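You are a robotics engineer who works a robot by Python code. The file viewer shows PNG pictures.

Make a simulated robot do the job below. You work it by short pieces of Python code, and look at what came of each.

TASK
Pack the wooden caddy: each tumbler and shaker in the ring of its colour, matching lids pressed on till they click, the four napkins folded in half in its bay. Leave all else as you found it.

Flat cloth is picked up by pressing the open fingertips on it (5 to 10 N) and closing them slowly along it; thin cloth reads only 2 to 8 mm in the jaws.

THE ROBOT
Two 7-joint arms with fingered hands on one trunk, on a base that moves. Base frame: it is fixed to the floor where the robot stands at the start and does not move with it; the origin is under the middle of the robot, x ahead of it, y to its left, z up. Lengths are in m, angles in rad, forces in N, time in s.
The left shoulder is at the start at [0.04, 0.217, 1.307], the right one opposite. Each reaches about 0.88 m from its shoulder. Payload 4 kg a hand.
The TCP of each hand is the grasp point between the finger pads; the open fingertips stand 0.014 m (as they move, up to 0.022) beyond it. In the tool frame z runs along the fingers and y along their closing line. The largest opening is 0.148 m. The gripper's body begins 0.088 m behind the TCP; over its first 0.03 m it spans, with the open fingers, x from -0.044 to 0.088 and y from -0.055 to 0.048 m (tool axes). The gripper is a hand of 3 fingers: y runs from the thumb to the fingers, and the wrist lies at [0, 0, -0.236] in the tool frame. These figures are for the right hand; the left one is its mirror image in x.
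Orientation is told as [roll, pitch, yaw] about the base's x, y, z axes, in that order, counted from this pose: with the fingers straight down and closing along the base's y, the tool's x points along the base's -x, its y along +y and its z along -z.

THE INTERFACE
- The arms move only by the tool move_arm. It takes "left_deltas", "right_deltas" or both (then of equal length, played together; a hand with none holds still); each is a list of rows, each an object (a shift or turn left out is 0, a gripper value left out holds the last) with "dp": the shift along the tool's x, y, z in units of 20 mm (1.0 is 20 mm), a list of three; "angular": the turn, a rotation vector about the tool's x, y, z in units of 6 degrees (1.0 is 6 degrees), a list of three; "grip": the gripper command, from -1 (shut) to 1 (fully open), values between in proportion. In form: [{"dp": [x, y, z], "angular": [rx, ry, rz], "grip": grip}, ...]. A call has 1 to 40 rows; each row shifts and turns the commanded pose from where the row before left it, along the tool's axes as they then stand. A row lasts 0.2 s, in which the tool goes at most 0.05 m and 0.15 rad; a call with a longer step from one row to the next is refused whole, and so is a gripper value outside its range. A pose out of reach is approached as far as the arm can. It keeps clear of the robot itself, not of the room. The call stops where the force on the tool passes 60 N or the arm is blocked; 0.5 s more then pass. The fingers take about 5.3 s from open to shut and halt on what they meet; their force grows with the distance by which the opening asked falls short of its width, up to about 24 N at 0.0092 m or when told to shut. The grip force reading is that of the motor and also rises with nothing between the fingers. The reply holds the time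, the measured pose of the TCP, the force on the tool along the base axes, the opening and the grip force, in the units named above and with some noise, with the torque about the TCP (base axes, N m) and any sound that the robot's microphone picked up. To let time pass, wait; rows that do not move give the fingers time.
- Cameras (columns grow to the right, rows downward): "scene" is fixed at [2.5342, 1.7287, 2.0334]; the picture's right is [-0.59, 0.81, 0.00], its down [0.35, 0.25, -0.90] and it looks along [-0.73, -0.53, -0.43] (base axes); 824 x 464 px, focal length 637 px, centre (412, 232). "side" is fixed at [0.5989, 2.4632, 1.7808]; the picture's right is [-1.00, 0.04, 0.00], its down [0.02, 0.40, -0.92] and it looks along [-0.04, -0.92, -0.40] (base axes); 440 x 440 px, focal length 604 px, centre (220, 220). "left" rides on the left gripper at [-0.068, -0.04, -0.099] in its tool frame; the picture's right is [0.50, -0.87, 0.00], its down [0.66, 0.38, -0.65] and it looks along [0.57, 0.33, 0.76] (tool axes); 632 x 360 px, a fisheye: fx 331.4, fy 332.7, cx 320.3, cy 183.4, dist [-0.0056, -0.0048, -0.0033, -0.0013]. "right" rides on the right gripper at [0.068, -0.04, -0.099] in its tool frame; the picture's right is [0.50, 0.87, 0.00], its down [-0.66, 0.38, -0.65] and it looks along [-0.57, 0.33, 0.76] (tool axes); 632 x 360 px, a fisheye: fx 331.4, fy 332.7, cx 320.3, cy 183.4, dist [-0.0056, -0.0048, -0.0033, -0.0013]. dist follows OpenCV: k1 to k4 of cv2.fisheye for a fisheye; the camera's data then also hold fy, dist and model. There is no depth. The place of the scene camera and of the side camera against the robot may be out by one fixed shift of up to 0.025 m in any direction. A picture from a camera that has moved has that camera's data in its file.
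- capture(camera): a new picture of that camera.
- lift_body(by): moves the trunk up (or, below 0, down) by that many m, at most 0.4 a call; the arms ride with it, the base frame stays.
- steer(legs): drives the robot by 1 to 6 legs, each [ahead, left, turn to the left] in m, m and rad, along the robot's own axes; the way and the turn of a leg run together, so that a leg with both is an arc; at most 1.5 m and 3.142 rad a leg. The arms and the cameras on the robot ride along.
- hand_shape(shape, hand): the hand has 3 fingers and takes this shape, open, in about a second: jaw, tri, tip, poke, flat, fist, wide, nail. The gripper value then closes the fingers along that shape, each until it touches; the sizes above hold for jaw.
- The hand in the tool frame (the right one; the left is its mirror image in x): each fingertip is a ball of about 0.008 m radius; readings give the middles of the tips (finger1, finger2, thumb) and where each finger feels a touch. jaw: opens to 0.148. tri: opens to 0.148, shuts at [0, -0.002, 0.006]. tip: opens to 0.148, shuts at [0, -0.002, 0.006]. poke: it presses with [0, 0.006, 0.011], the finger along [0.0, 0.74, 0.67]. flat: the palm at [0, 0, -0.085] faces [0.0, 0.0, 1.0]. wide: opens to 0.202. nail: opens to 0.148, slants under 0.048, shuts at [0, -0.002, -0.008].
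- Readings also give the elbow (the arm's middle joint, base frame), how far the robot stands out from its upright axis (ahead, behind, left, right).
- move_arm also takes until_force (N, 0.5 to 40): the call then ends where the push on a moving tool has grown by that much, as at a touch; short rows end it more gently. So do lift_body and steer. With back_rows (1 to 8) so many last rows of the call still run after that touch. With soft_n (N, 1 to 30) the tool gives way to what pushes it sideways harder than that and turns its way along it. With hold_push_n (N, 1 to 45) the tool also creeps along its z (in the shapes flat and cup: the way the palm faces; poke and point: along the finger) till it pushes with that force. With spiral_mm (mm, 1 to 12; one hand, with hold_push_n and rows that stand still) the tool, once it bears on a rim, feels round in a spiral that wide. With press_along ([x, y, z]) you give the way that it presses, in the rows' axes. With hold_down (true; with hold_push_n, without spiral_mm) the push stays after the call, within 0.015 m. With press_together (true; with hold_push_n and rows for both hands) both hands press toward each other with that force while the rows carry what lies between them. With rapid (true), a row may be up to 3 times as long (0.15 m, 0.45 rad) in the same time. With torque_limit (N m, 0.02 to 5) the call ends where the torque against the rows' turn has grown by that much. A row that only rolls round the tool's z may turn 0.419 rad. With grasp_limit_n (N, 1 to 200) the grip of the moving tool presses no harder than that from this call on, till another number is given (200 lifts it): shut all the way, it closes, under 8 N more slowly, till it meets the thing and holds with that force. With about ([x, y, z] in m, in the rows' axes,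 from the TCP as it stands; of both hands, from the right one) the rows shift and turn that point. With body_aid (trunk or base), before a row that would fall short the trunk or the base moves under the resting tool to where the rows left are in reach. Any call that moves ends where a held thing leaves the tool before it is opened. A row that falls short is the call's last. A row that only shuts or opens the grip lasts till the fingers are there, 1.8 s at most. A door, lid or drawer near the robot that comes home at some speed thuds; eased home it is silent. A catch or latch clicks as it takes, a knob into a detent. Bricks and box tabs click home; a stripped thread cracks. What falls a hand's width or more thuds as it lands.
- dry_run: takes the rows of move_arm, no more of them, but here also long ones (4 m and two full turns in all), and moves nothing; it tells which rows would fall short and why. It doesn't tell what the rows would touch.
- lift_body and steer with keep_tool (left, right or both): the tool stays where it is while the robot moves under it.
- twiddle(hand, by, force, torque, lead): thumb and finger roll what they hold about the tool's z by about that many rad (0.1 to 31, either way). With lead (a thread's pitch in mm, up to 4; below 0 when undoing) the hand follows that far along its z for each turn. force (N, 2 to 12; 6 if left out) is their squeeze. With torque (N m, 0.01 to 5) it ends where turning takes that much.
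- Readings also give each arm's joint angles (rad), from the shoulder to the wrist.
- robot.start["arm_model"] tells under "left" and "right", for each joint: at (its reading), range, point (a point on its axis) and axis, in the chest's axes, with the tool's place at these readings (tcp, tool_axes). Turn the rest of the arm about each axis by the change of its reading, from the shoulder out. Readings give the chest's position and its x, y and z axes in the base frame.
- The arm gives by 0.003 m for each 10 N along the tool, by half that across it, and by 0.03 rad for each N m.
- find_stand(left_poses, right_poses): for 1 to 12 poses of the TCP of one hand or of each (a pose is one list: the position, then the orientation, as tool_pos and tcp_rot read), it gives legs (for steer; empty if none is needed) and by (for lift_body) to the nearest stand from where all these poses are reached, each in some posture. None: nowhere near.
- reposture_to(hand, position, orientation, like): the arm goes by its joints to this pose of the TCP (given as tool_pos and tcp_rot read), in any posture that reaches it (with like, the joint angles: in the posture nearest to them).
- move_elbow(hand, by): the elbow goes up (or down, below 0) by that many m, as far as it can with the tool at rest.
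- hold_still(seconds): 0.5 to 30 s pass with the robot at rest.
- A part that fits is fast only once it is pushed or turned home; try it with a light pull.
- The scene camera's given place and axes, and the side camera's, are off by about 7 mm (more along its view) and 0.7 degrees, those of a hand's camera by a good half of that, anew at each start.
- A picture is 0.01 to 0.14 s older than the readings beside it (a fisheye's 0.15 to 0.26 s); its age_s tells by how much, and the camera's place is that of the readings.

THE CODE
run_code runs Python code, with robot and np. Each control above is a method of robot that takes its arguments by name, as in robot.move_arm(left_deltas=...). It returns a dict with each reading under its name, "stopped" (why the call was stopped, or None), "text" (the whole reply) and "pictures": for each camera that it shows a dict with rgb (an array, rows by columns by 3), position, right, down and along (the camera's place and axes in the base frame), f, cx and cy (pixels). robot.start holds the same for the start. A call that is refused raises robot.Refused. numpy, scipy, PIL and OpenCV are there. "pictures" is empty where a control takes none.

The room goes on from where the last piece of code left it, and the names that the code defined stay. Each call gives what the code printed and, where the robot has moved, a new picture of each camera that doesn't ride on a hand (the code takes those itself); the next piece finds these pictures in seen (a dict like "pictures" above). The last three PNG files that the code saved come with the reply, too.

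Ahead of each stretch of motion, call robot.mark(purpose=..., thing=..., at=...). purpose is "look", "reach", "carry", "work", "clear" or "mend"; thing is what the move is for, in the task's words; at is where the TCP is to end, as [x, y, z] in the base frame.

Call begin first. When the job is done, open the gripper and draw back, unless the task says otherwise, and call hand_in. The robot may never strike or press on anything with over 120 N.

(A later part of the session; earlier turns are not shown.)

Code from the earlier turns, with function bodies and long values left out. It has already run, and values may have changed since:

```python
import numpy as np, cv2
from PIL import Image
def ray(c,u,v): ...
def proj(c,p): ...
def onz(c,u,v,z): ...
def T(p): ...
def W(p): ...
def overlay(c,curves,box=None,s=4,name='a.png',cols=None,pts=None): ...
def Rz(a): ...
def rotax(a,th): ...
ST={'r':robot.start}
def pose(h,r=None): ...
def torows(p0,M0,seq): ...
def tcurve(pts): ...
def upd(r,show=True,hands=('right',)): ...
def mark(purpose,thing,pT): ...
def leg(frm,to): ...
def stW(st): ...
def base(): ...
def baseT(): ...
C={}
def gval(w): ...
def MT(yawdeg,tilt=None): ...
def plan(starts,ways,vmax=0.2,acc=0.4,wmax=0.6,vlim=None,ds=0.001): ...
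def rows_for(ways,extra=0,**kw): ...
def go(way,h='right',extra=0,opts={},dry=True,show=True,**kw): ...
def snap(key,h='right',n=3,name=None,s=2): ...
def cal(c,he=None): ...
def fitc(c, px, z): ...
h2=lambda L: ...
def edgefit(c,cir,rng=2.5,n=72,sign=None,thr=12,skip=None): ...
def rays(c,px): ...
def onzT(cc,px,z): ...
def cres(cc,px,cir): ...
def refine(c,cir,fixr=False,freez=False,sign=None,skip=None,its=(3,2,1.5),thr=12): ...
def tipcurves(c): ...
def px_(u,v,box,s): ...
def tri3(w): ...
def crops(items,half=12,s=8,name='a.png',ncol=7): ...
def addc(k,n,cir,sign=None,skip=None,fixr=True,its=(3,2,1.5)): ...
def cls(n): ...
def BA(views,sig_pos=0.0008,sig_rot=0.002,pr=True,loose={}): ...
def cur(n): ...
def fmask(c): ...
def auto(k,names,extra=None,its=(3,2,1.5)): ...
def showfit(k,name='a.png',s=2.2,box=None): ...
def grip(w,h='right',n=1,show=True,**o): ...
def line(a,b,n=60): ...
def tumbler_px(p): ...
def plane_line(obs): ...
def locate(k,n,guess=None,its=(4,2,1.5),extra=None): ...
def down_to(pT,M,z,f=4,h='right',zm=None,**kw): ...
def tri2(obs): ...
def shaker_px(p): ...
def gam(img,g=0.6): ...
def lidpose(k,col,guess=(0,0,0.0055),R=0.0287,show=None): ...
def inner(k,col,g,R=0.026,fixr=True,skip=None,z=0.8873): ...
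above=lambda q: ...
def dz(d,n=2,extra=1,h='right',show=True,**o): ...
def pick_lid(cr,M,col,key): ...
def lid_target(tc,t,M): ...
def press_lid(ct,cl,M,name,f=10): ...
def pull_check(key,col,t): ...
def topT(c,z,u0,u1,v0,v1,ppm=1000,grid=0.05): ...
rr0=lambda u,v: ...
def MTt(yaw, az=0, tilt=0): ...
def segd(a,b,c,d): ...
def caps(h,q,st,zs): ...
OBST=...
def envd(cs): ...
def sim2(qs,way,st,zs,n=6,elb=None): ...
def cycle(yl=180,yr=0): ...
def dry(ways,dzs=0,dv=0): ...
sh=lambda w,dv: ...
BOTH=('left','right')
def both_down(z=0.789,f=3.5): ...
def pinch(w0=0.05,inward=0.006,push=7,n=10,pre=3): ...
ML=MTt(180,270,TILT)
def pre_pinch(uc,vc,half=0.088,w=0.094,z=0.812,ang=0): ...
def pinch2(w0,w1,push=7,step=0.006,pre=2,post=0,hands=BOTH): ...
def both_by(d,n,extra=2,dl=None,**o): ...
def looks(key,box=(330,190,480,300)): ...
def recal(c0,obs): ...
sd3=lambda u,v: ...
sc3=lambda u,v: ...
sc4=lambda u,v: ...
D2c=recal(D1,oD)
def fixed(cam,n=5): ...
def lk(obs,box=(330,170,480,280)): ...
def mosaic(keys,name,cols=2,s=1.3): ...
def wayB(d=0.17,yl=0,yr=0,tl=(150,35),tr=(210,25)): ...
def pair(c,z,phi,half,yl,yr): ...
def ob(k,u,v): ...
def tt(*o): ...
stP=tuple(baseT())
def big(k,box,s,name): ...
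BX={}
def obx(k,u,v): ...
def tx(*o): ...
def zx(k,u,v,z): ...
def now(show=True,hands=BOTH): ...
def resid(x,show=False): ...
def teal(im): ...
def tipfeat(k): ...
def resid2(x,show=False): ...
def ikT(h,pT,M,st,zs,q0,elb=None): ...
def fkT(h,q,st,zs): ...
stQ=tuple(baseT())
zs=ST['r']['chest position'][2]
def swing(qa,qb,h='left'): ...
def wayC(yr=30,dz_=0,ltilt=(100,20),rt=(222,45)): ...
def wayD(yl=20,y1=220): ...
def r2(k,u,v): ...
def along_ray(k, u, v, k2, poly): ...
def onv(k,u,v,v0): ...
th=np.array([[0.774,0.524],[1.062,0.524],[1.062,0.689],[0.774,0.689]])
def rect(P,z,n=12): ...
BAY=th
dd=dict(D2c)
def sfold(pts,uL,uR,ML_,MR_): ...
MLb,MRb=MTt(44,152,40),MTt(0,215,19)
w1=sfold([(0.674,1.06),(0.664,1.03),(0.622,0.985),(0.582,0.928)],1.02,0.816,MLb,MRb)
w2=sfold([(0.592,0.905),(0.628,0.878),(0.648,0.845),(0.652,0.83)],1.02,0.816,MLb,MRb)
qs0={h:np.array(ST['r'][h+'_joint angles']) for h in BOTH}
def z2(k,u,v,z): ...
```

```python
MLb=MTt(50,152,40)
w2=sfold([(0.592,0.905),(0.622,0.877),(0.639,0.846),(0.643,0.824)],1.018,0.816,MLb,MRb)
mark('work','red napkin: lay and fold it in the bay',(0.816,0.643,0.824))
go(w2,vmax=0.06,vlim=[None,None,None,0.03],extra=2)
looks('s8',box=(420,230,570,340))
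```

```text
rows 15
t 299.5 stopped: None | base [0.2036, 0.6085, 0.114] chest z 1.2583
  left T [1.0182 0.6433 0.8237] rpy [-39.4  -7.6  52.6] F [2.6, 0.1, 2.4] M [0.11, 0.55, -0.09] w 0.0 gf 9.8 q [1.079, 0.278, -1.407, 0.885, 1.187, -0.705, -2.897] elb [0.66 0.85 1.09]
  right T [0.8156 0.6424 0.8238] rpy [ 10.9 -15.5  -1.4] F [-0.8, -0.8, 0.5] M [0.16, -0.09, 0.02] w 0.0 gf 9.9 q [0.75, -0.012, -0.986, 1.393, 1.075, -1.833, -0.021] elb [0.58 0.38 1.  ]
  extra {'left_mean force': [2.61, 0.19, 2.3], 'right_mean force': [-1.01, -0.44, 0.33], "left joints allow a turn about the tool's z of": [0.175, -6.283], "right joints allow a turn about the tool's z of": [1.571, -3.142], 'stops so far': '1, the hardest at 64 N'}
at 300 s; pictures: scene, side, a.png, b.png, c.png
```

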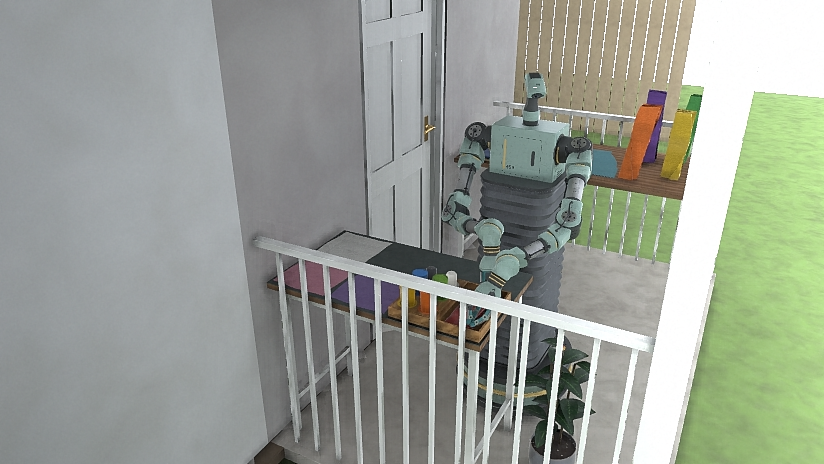

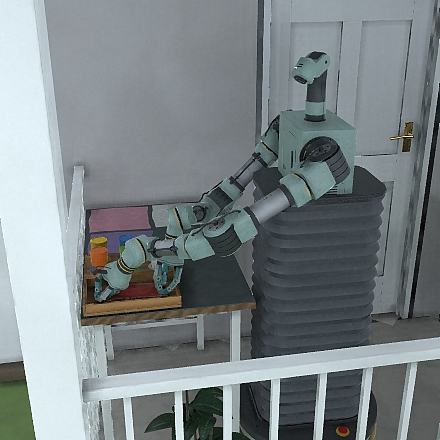

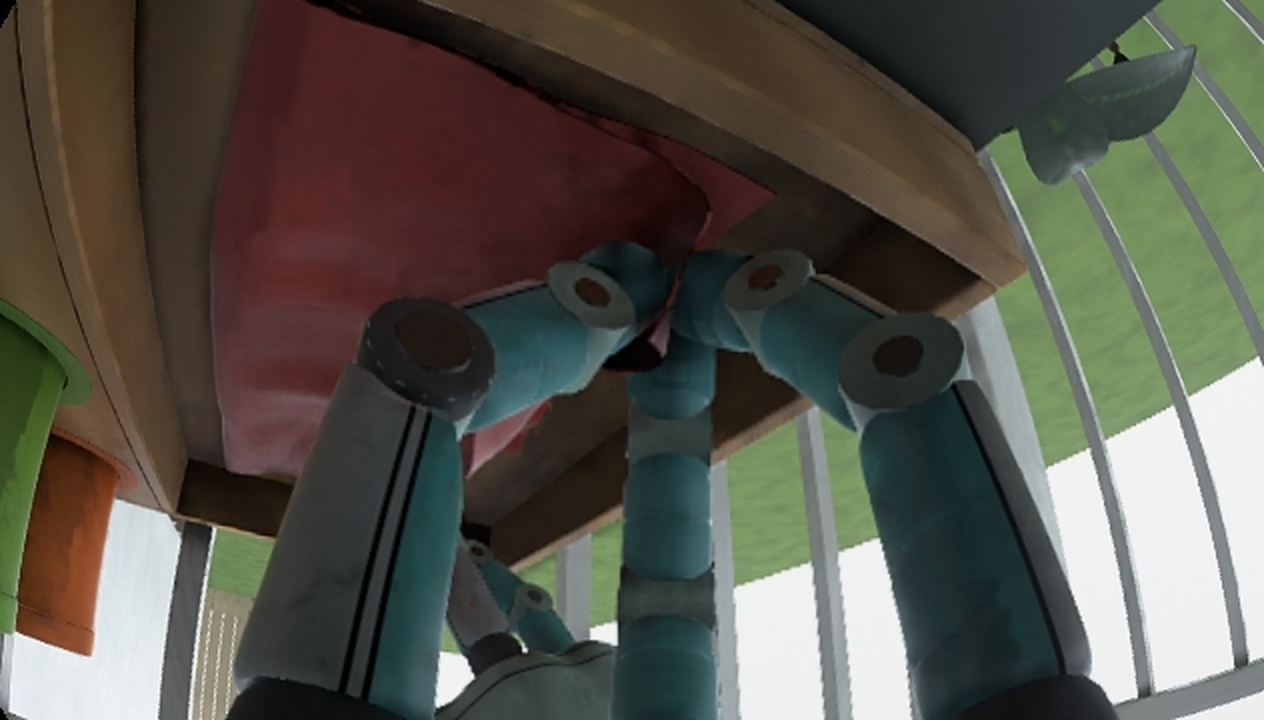

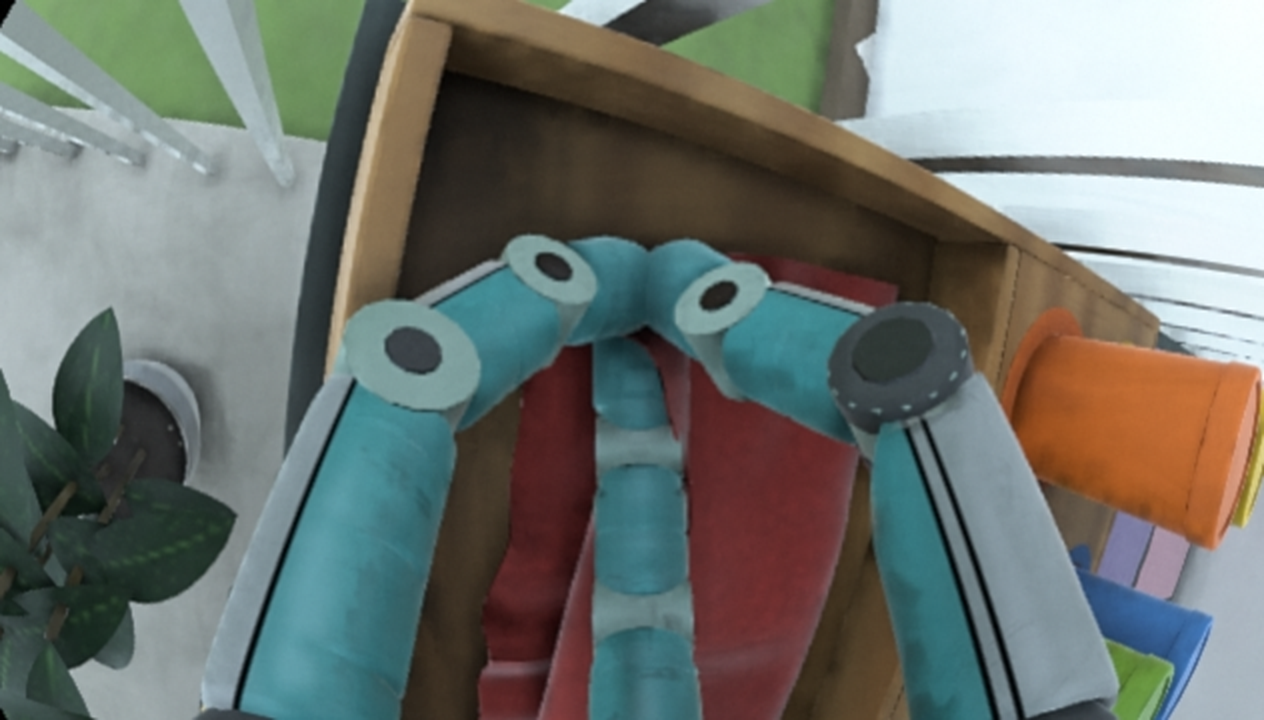

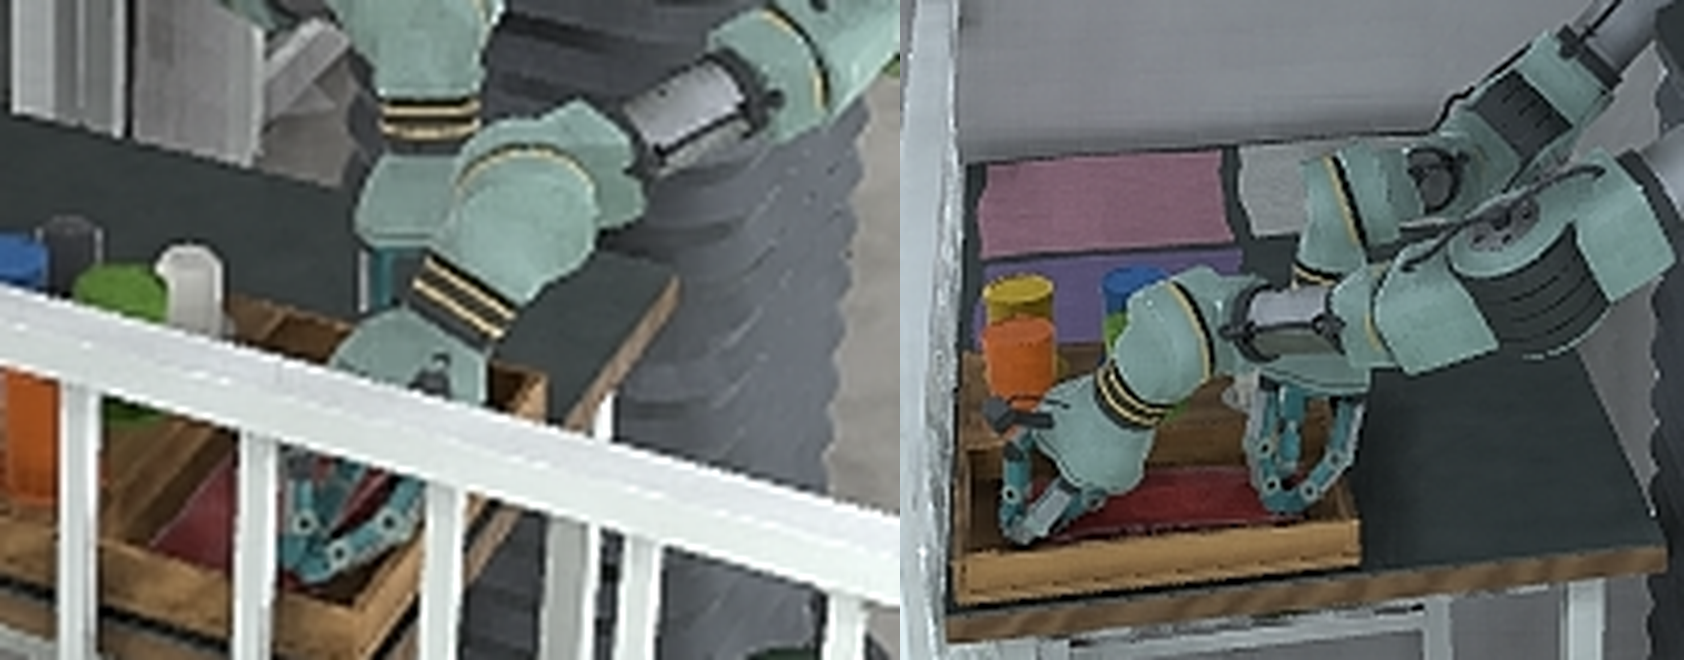

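```python
def onu(k,u,v,u0):
    o,d=ray(*r2(k,u,v)); o=T(o);d=T(d); return np.round(o+d*(u0-o[0])/d[0],3).tolist()
for q in [(300,0),(480,70),(570,112),(640,145),(700,185),(710,212),(685,260)]: print(q,onu('s8r',*q,0.80))
print('lower corner',z2('s8r',777,195,0.792))
print('fold',[z2('s8r',*q,0.796) for q in [(262,0),(215,240),(228,468)]],[z2('s8l',*q,0.796) for q in [(897,288),(850,500),(785,715)]])
print('left: lower edge',[z2('s8l',*q,0.792) for q in [(522,400),(485,620)]])
```

```text
(300, 0) [0.8, 0.558, 0.786]
(480, 70) [0.8, 0.595, 0.79]
(570, 112) [0.8, 0.614, 0.792]
(640, 145) [0.8, 0.629, 0.793]
(700, 185) [0.8, 0.643, 0.797]
(710, 212) [0.8, 0.645, 0.804]
(685, 260) [0.8, 0.638, 0.819]
lower corner [0.798, 0.662, 0.792]
fold [[0.796, 0.553, 0.796], [0.867, 0.548, 0.796], [1.044, 0.547, 0.796]] [[1.039, 0.541, 0.796], [0.971, 0.542, 0.796], [0.888, 0.542, 0.796]]
left: lower edge [[0.994, 0.653, 0.792], [0.937, 0.654, 0.792]]
at 300 s; pictures: none, as the robot has not moved
```

```python
def fingerpts(h,pT,M,w=0.0):
    s=1 if h=='right' else -1; out=[]
    for d in ([0.866*s,0.5,0],[-0.866*s,0.5,0],[0,-1,0]):
        d=np.array(d); z=np.array([0,0,1.])
        ch=[d*(0.008+w/2)+z*0.006,d*(0.028+w*0.43)+z*-0.010,d*(0.042+w*0.33)+z*-0.039,d*0.034+z*-0.095]
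        for a,b in zip(ch[:-1],ch[1:]):
            for t in np.linspace(0,1,5): out.append(np.array(pT)+M@(a+(b-a)*t))
    return np.array(out)
BOXES={'outer':((0.765,0.689,0.78),(1.069,0.697,0.8205)),'near':((0.765,0.341,0.78),(0.774,0.697,0.8205)),'far':((1.062,0.341,0.78),(1.069,0.697,0.8205)),
       'deck':((0.765,0.341,0.78),(1.069,0.524,0.8205)),'floor':((0.765,0.341,0.7),(1.069,0.697,0.79)),'rail':((1.072,-0.3,0.0),(1.12,1.3,0.98))}
def fclear(h,pT,M,w=0.0):
    P=fingerpts(h,pT,M,w); best=[]
    for n,(a,b) in BOXES.items():
        best.append((round(float(np.linalg.norm(np.maximum(np.maximum(np.array(a)-P,P-np.array(b)),0),axis=1).min()-0.0095),4),n))
    for c_,R,z in OBST: best.append((round(float(np.hypot(np.maximum(np.linalg.norm(P[:,:2]-c_,axis=1)-R,0),np.maximum(P[:,2]-z,0)).min()-0.0095),4),'cup'))
    return sorted(best)[:2]
for v,z,w in ((0.643,0.824,0),(0.655,0.824,0),(0.66,0.826,0),(0.66,0.826,0.018),(0.665,0.835,0.018),(0.672,0.85,0.018)):
    print(v,z,w,fclear('left',(1.018,v,z),MLb,w),fclear('right',(0.816,v,z),MRb,w))
```

```text
0.643 0.824 0 [(0.0056, 'outer'), (0.0165, 'floor')] [(0.0086, 'near'), (0.0173, 'floor')]
0.655 0.824 0 [(-0.0024, 'outer'), (0.0165, 'floor')] [(0.0086, 'near'), (0.0138, 'outer')]
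0.66 0.826 0 [(-0.0019, 'outer'), (0.0185, 'floor')] [(0.0097, 'near'), (0.0104, 'outer')]
0.66 0.826 0.018 [(-0.0057, 'outer'), (0.0146, 'floor')] [(0.004, 'near'), (0.0063, 'outer')]
0.665 0.835 0.018 [(0.0, 'outer'), (0.0236, 'floor')] [(0.0061, 'outer'), (0.0116, 'near')]
0.672 0.85 0.018 [(0.0122, 'outer'), (0.03, 'rail')] [(0.0131, 'outer'), (0.0242, 'near')]
at 300 s; pictures: none, as the robot has not moved
```

```python
go({'left':[((1.018,0.657,0.833),MLb)],'right':[((0.816,0.659,0.827),MRb)]},vmax=0.04,show=False)
mark('clear','red napkin',(0.80,0.665,0.93))
grip(0.02,BOTH,show=False)
go({'left':[((1.014,0.671,0.852),MLb),((1.0,0.675,0.93),MTt(55,152,38),0.05)],'right':[((0.816,0.672,0.85),MRb),((0.80,0.665,0.93),MTt(0,215,15),0.05)]},vmax=0.1,vlim=[0.05,None],extra=4)
looks('s9',box=(420,230,570,340))
```

```text
rows 12
t 304.1 stopped: None | base [0.2036, 0.6085, 0.114] chest z 1.2594
  left T [0.9996 0.6754 0.9306] rpy [-37.8  -4.2  56.5] F [2.7, 0.1, 1.5] M [0.06, 0.47, -0.11] w 0.0488 gf 0.1 q [1.215, 0.478, -1.381, 1.276, 1.283, -1.023, -2.573] elb [0.66 0.92 1.15]
  right T [0.8001 0.6649 0.9301] rpy [  9.  -12.2  -1. ] F [-1.3, -0.4, 0.0] M [0.1, -0.19, -0.04] w 0.0512 gf 0.0 q [0.887, -0.101, -0.916, 1.503, 1.44, -2.314, 0.333] elb [0.61 0.41 1.04]
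  extra {'left_mean force': [2.28, 0.23, 1.55], 'right_mean force': [-1.08, -0.25, -0.43], "left joints allow a turn about the tool's z of": [0.524, -6.283], "right joints allow a turn about the tool's z of": [2.269, -3.316], 'stops so far': '1, the hardest at 64 N'}
at 304 s; pictures: scene, side, a.png, b.png, c.png
```

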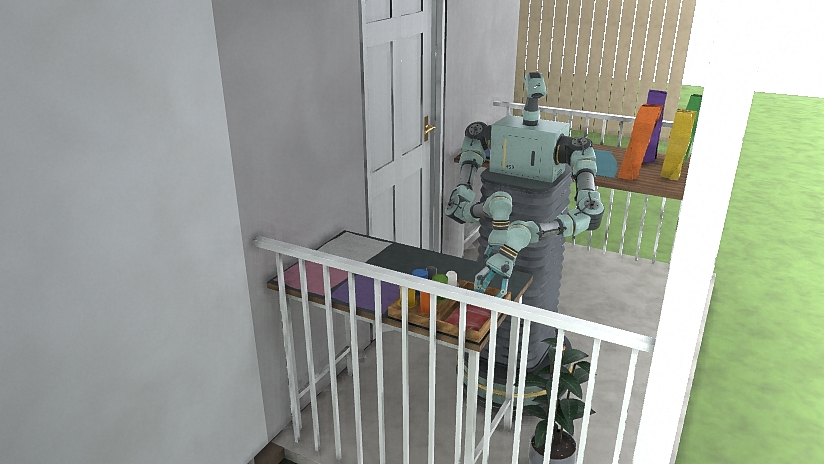

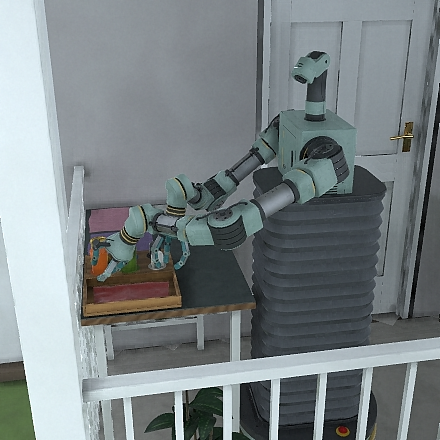

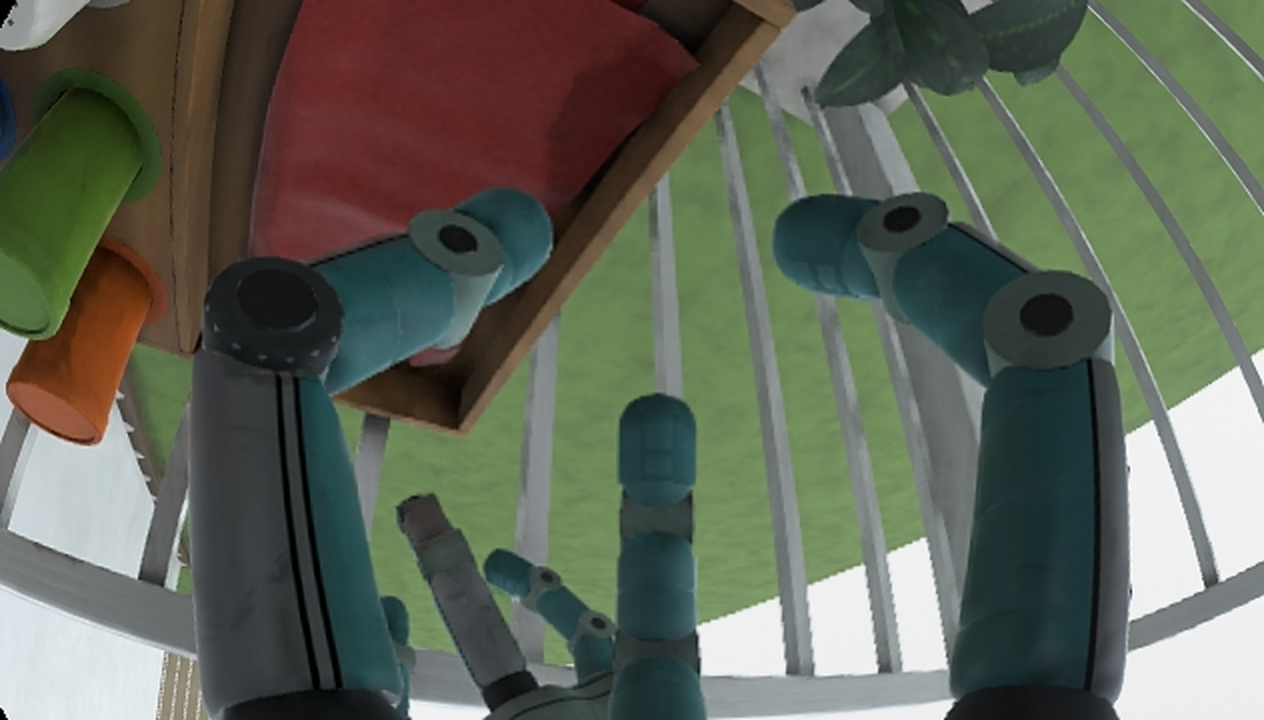

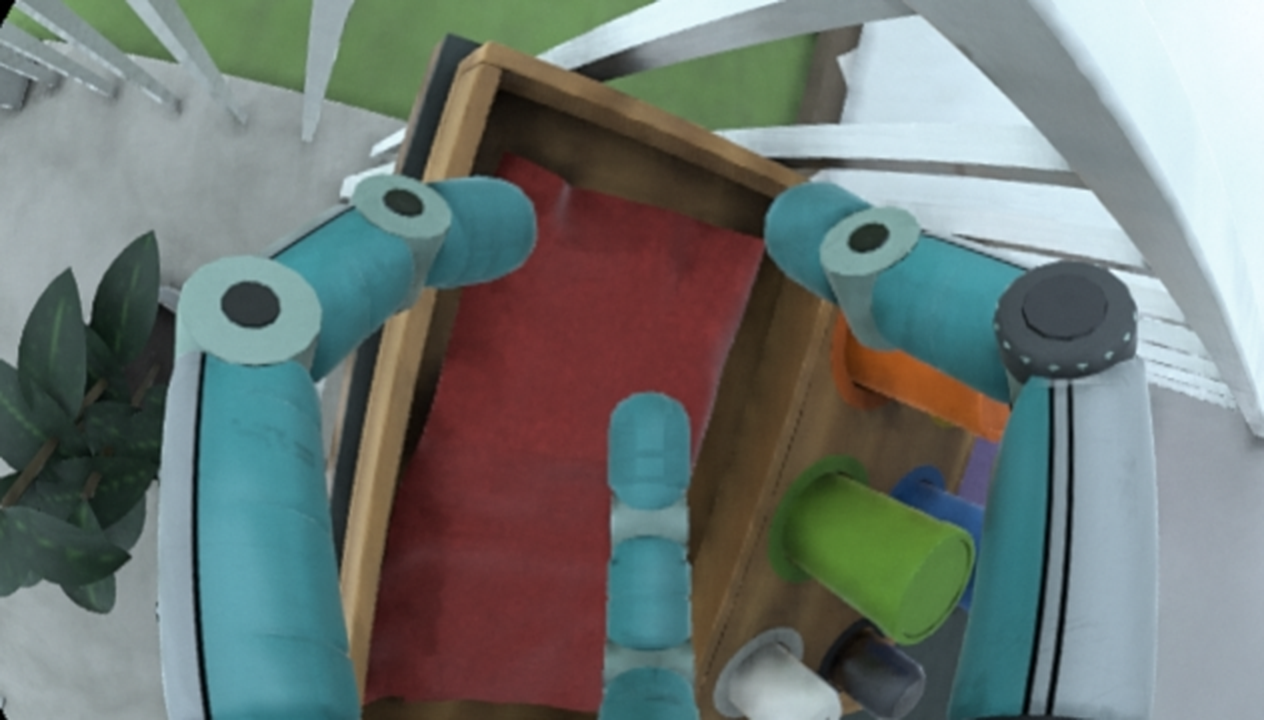

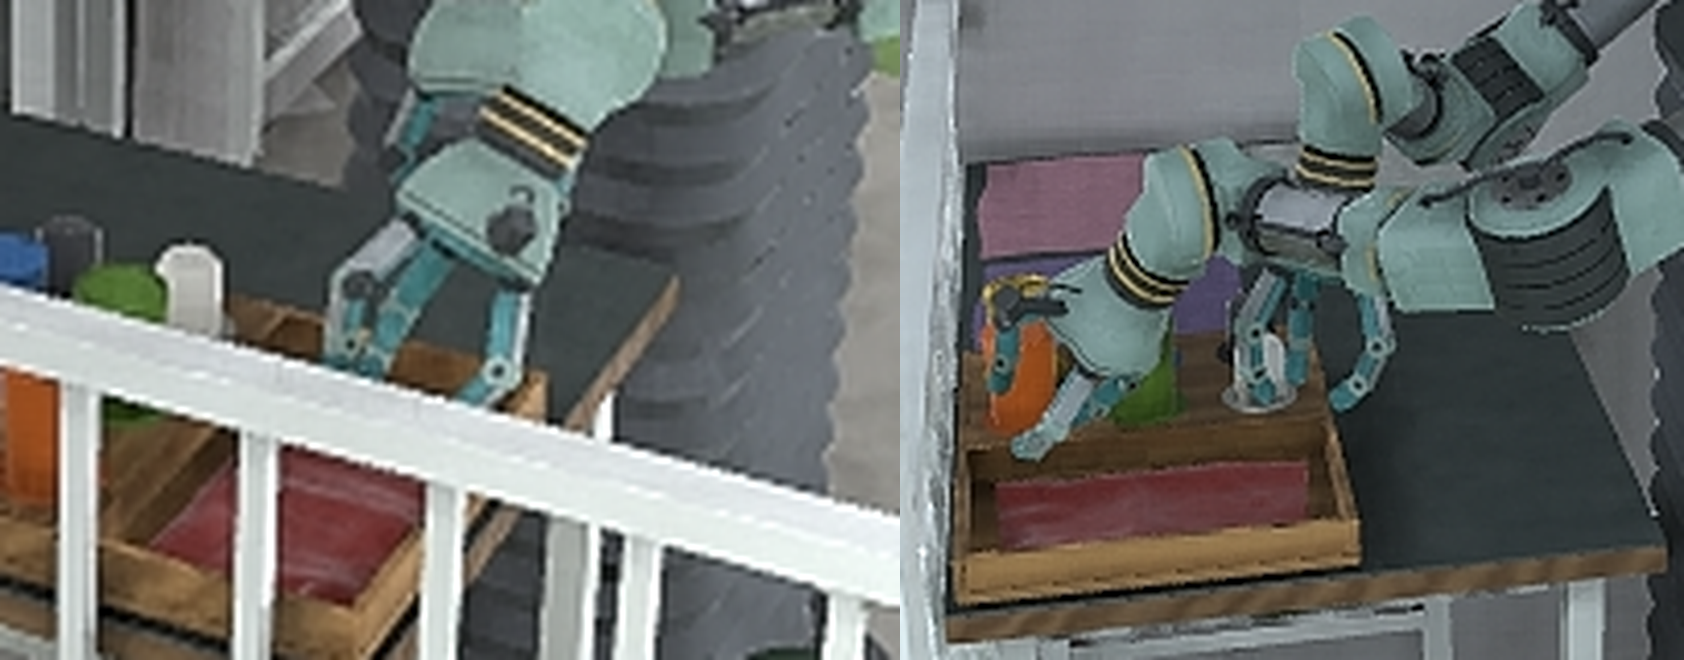

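```python
snap('s9l','left',n=6); snap('s9r',n=6)
Image.fromarray(gam(np.hstack([topT(C['s9r'],0.795,0.74,1.09,0.48,0.72,2600,0.02),topT(C['s9l'],0.795,0.74,1.09,0.48,0.72,2600,0.02)]))).save('a.png')
```

```text
at 304 s; pictures: a.png
```

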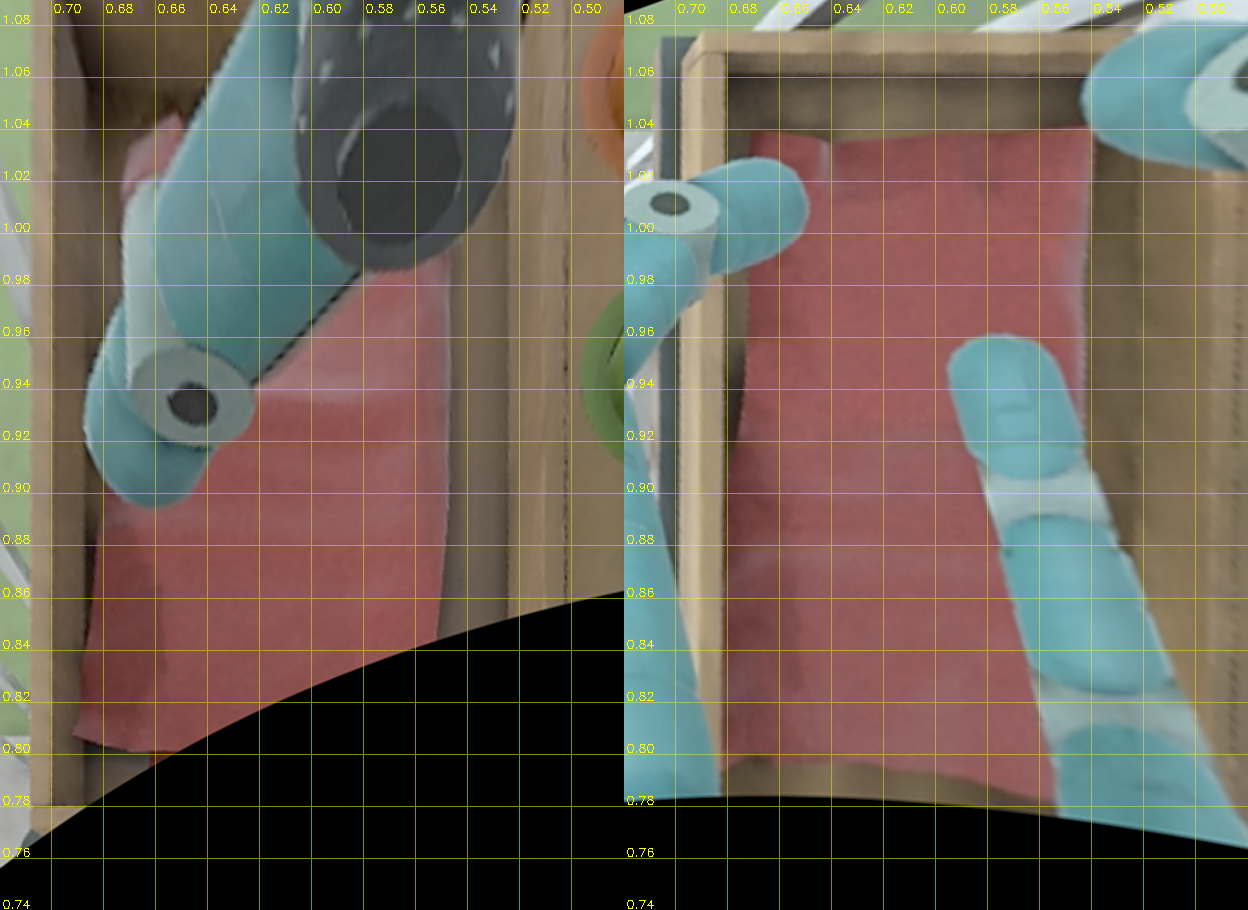

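```python
qs0={h:np.array(ST['r'][h+'_joint angles']) for h in BOTH}; zs=ST['r']['chest position'][2]
wy=[('up',{'left':((0.90,0.66,1.0),MTt(100,150,25)),'right':((0.70,0.50,0.98),MT(0))}),
    ('pre',{'left':((0.655,0.60,0.93),MT(180)),'right':((0.664,-0.012,0.85),MT(0))}),
    ('down',{'left':((0.655,0.60,0.93),MT(180)),'right':((0.664,-0.012,0.795),MT(0))}),
    ('slid',{'left':((0.655,0.60,0.93),MT(180)),'right':((0.664,0.255,0.795),MT(0))})]
qs=sim2(qs0,wy,stQ,zs)
print(dry({h:[w[1][h] for w in wy] for h in BOTH}).split('left fingertips')[0])
print('--- at P')
wy=[('pinch',{'left':((0.65,0.325,0.795),MT(180)),'right':((0.65,0.063,0.795),MT(0))}),
    ('lift',{'left':((0.67,0.305,0.98),MT(180)),'right':((0.67,0.085,0.98),MT(0))})]
qs=sim2(qs,wy,stP,zs)
for v,z in ((0.655,0.83),(0.65,0.825)):
  for yl in (50,70,90): print('outer end',v,z,yl,fclear('left',(1.028,v,z),MTt(yl,152,40),0.0),fclear('left',(1.028,v,z),MTt(yl,152,40),0.02))
  for yr in (-90,-60,-30): print('outer end',v,z,yr,fclear('right',(0.808,v,z),MTt(yr,215,15),0.0),fclear('right',(0.808,v,z),MTt(yr,215,15),0.02))
for v,z in ((0.56,0.825),(0.555,0.83)):
  for yl in (70,90,110): print('inner end',v,z,yl,fclear('left',(1.028,v,z),MTt(yl,145,40),0.0),fclear('left',(1.028,v,z),MTt(yl,145,40),0.02))
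  for yr in (-110,-90,-60): print('inner end',v,z,yr,fclear('right',(0.808,v,z),MTt(yr,170,12),0.0),fclear('right',(0.808,v,z),MTt(yr,170,12),0.02))
```

```text
up arms 0.042 wr-wr
    left  [ 1.36  0.55 -1.4   1.63  1.61 -1.52 -1.41] err 0.000 mg 0.88(j4) elb [0.66 0.94 1.2 ] 0.061 fing-rail
    right [ 1.14  0.36 -1.16  1.98  2.29 -2.53  0.9 ] err 0.000 mg 0.33(j6) elb [0.64 0.24 1.12] 0.112 fing-cup
pre arms 0.147 wr-wr
    left  [ 1.46  0.35 -1.78  2.08  1.88 -1.69  0.74] err 0.000 mg 0.43(j4) elb [0.69 0.87 1.22] 0.141 fing-cup
    right [ 0.32  0.68  0.36  1.41  1.55 -2.58 -0.96] err 0.000 mg 0.28(j6) elb [0.43 0.11 1.  ] 0.111 fing-cup
down arms 0.298 wr-up
    left  [ 1.46  0.35 -1.78  2.08  1.88 -1.69  0.74] err 0.000 mg 0.43(j4) elb [0.69 0.87 1.22] 0.159 fing-cup
    right [ 0.3   0.62  0.36  1.3   1.28 -2.29 -1.23] err 0.000 mg 0.57(j6) elb [0.43 0.13 0.99] 0.065 hand-table
slid arms 0.225 fing-wr
    left  [ 1.46  0.35 -1.78  2.08  1.88 -1.69  0.74] err 0.000 mg 0.43(j4) elb [0.69 0.87 1.22] 0.159 fing-cup
    right [ 0.18  0.35 -0.04  1.92  1.68 -2.85 -0.14] err 0.000 mg 0.01(j6) elb [0.41 0.23 0.93] 0.065 hand-table
every row is in reach

--- at P
pinch arms 0.126 wr-wr
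    left  [ 1.16  0.16 -1.82  1.73  1.58 -1.61  0.62] err 0.000 mg 0.56(j2) elb [0.66 0.59 1.11] 0.065 hand-table
    right [ 0.16  0.36 -0.11  1.97  1.71 -2.85 -0.05] err 0.000 mg 0.01(j6) elb [0.4  0.02 0.92] 0.065 hand-table
lift arms 0.084 wr-wr
    left  [ 1.56  0.13 -1.7   1.86  2.06 -1.74  0.74] err 0.000 mg 0.53(j2) elb [0.7  0.58 1.25] 0.096 hand-table
    right [ 0.86  0.84 -0.77  2.17  2.43 -2.67  0.6 ] err 0.000 mg 0.19(j6) elb [ 0.52 -0.12  1.11] 0.053 up-wall
outer end 0.655 0.83 50 [(0.0029, 'outer'), (0.0184, 'far')] [(-0.0015, 'outer'), (0.0166, 'far')]
outer end 0.655 0.83 70 [(-0.0014, 'outer'), (0.0172, 'far')] [(-0.0068, 'outer'), (0.0133, 'rail')]
outer end 0.655 0.83 90 [(-0.0024, 'outer'), (0.0163, 'far')] [(-0.0084, 'outer'), (0.0103, 'rail')]
outer end 0.655 0.83 -90 [(0.0045, 'near'), (0.0151, 'outer')] [(-0.0008, 'near'), (0.0099, 'outer')]
outer end 0.655 0.83 -60 [(0.0051, 'near'), (0.0122, 'outer')] [(-0.0003, 'near'), (0.0062, 'outer')]
outer end 0.655 0.83 -30 [(0.0123, 'outer'), (0.013, 'near')] [(0.0066, 'outer'), (0.0085, 'near')]
outer end 0.65 0.825 50 [(0.002, 'outer'), (0.017, 'far')] [(-0.0045, 'outer'), (0.0132, 'floor')]
outer end 0.65 0.825 70 [(-0.0023, 'outer'), (0.0157, 'far')] [(-0.0075, 'outer'), (0.0112, 'far')]
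outer end 0.65 0.825 90 [(-0.0033, 'outer'), (0.015, 'far')] [(-0.0095, 'outer'), (0.0093, 'far')]
outer end 0.65 0.825 -90 [(-0.0001, 'near'), (0.0162, 'outer')] [(-0.0057, 'near'), (0.0111, 'outer')]
outer end 0.65 0.825 -60 [(0.0014, 'near'), (0.0125, 'outer')] [(-0.0046, 'near'), (0.0067, 'outer')]
outer end 0.65 0.825 -30 [(0.0106, 'near'), (0.0125, 'outer')] [(0.006, 'near'), (0.007, 'outer')]
inner end 0.56 0.825 70 [(0.0125, 'deck'), (0.0158, 'far')] [(0.0066, 'deck'), (0.011, 'far')]
inner end 0.56 0.825 90 [(0.0114, 'deck'), (0.0146, 'far')] [(0.0059, 'deck'), (0.0088, 'far')]
inner end 0.56 0.825 110 [(0.0133, 'deck'), (0.014, 'far')] [(0.0074, 'deck'), (0.0077, 'far')]
inner end 0.56 0.825 -110 [(0.0011, 'near'), (0.0086, 'deck')] [(-0.0044, 'near'), (0.003, 'deck')]
inner end 0.56 0.825 -90 [(0.0002, 'near'), (0.0117, 'deck')] [(-0.0054, 'near'), (0.0066, 'deck')]
inner end 0.56 0.825 -60 [(0.0033, 'near'), (0.0148, 'deck')] [(-0.0018, 'near'), (0.0103, 'deck')]
inner end 0.555 0.83 70 [(0.0106, 'deck'), (0.0172, 'far')] [(0.005, 'deck'), (0.0121, 'rail')]
inner end 0.555 0.83 90 [(0.0108, 'deck'), (0.0162, 'rail')] [(0.0048, 'deck'), (0.0089, 'rail')]
inner end 0.555 0.83 110 [(0.012, 'deck'), (0.0159, 'far')] [(0.0061, 'deck'), (0.0094, 'rail')]
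inner end 0.555 0.83 -110 [(0.0054, 'near'), (0.009, 'deck')] [(-0.0, 'near'), (0.0031, 'deck')]
inner end 0.555 0.83 -90 [(0.0048, 'near'), (0.0113, 'deck')] [(-0.0005, 'near'), (0.006, 'deck')]
inner end 0.555 0.83 -60 [(0.0074, 'near'), (0.0133, 'deck')] [(0.0022, 'near'), (0.0088, 'deck')]
at 304 s; pictures: scene, side
```

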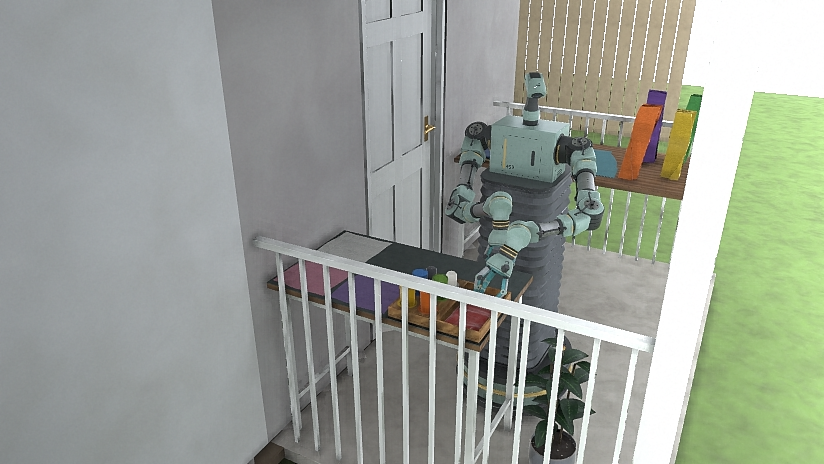

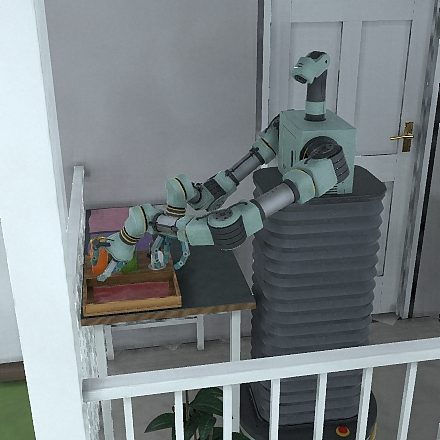

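```python
mark('reach','white napkin',(0.664,-0.012,0.80))
ways={'left':[((0.88,0.66,1.0),MTt(100,150,25),0.07),((0.70,0.58,0.97),MT(165),0.07),((0.652,0.54,0.87),ML,0.07)],
      'right':[((0.70,0.50,0.98),MT(0),0.148),((0.675,0.15,0.94),MT(0),0.148),((0.664,-0.012,0.83),MT(0),0.148)]}
go(ways,vmax=0.22,wmax=0.7,extra=3)
looks('w1',box=(320,200,470,310))
Image.fromarray(gam(topT(C['w1r'],0.7815,0.5,0.86,-0.24,0.12,2200,0.02))).save('b.png')
```

```text
rows 25
t 310.1 stopped: None | base [0.2036, 0.6085, 0.114] chest z 1.259
  left T [0.6518 0.5408 0.869 ] rpy [  -3.7    0.3 -180.1] F [0.0, 0.0, 0.2] M [-0.01, -0.01, 0.01] w 0.0688 gf 0.1 q [1.426, 0.096, -1.927, 1.861, 1.798, -1.583, 0.752] elb [0.7  0.79 1.2 ]
  right T [ 0.6616 -0.0121  0.83  ] rpy [ 0.3 -0.1 -0. ] F [-0.3, 0.8, -0.6] M [-0.15, -0.04, -0.03] w 0.1472 gf 0.1 q [0.23, 1.018, -0.127, 1.386, 1.655, -1.943, -1.059] elb [0.39 0.05 1.08]
  extra {'left_mean force': [0.04, -0.24, 0.39], 'right_mean force': [-0.21, 1.24, 0.47], "left joints allow a turn about the tool's z of": [3.84, -2.269], "right joints allow a turn about the tool's z of": [4.014, -1.92], 'stops so far': '1, the hardest at 64 N'}
at 310 s; pictures: scene, side, a.png, c.png, b.png
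```

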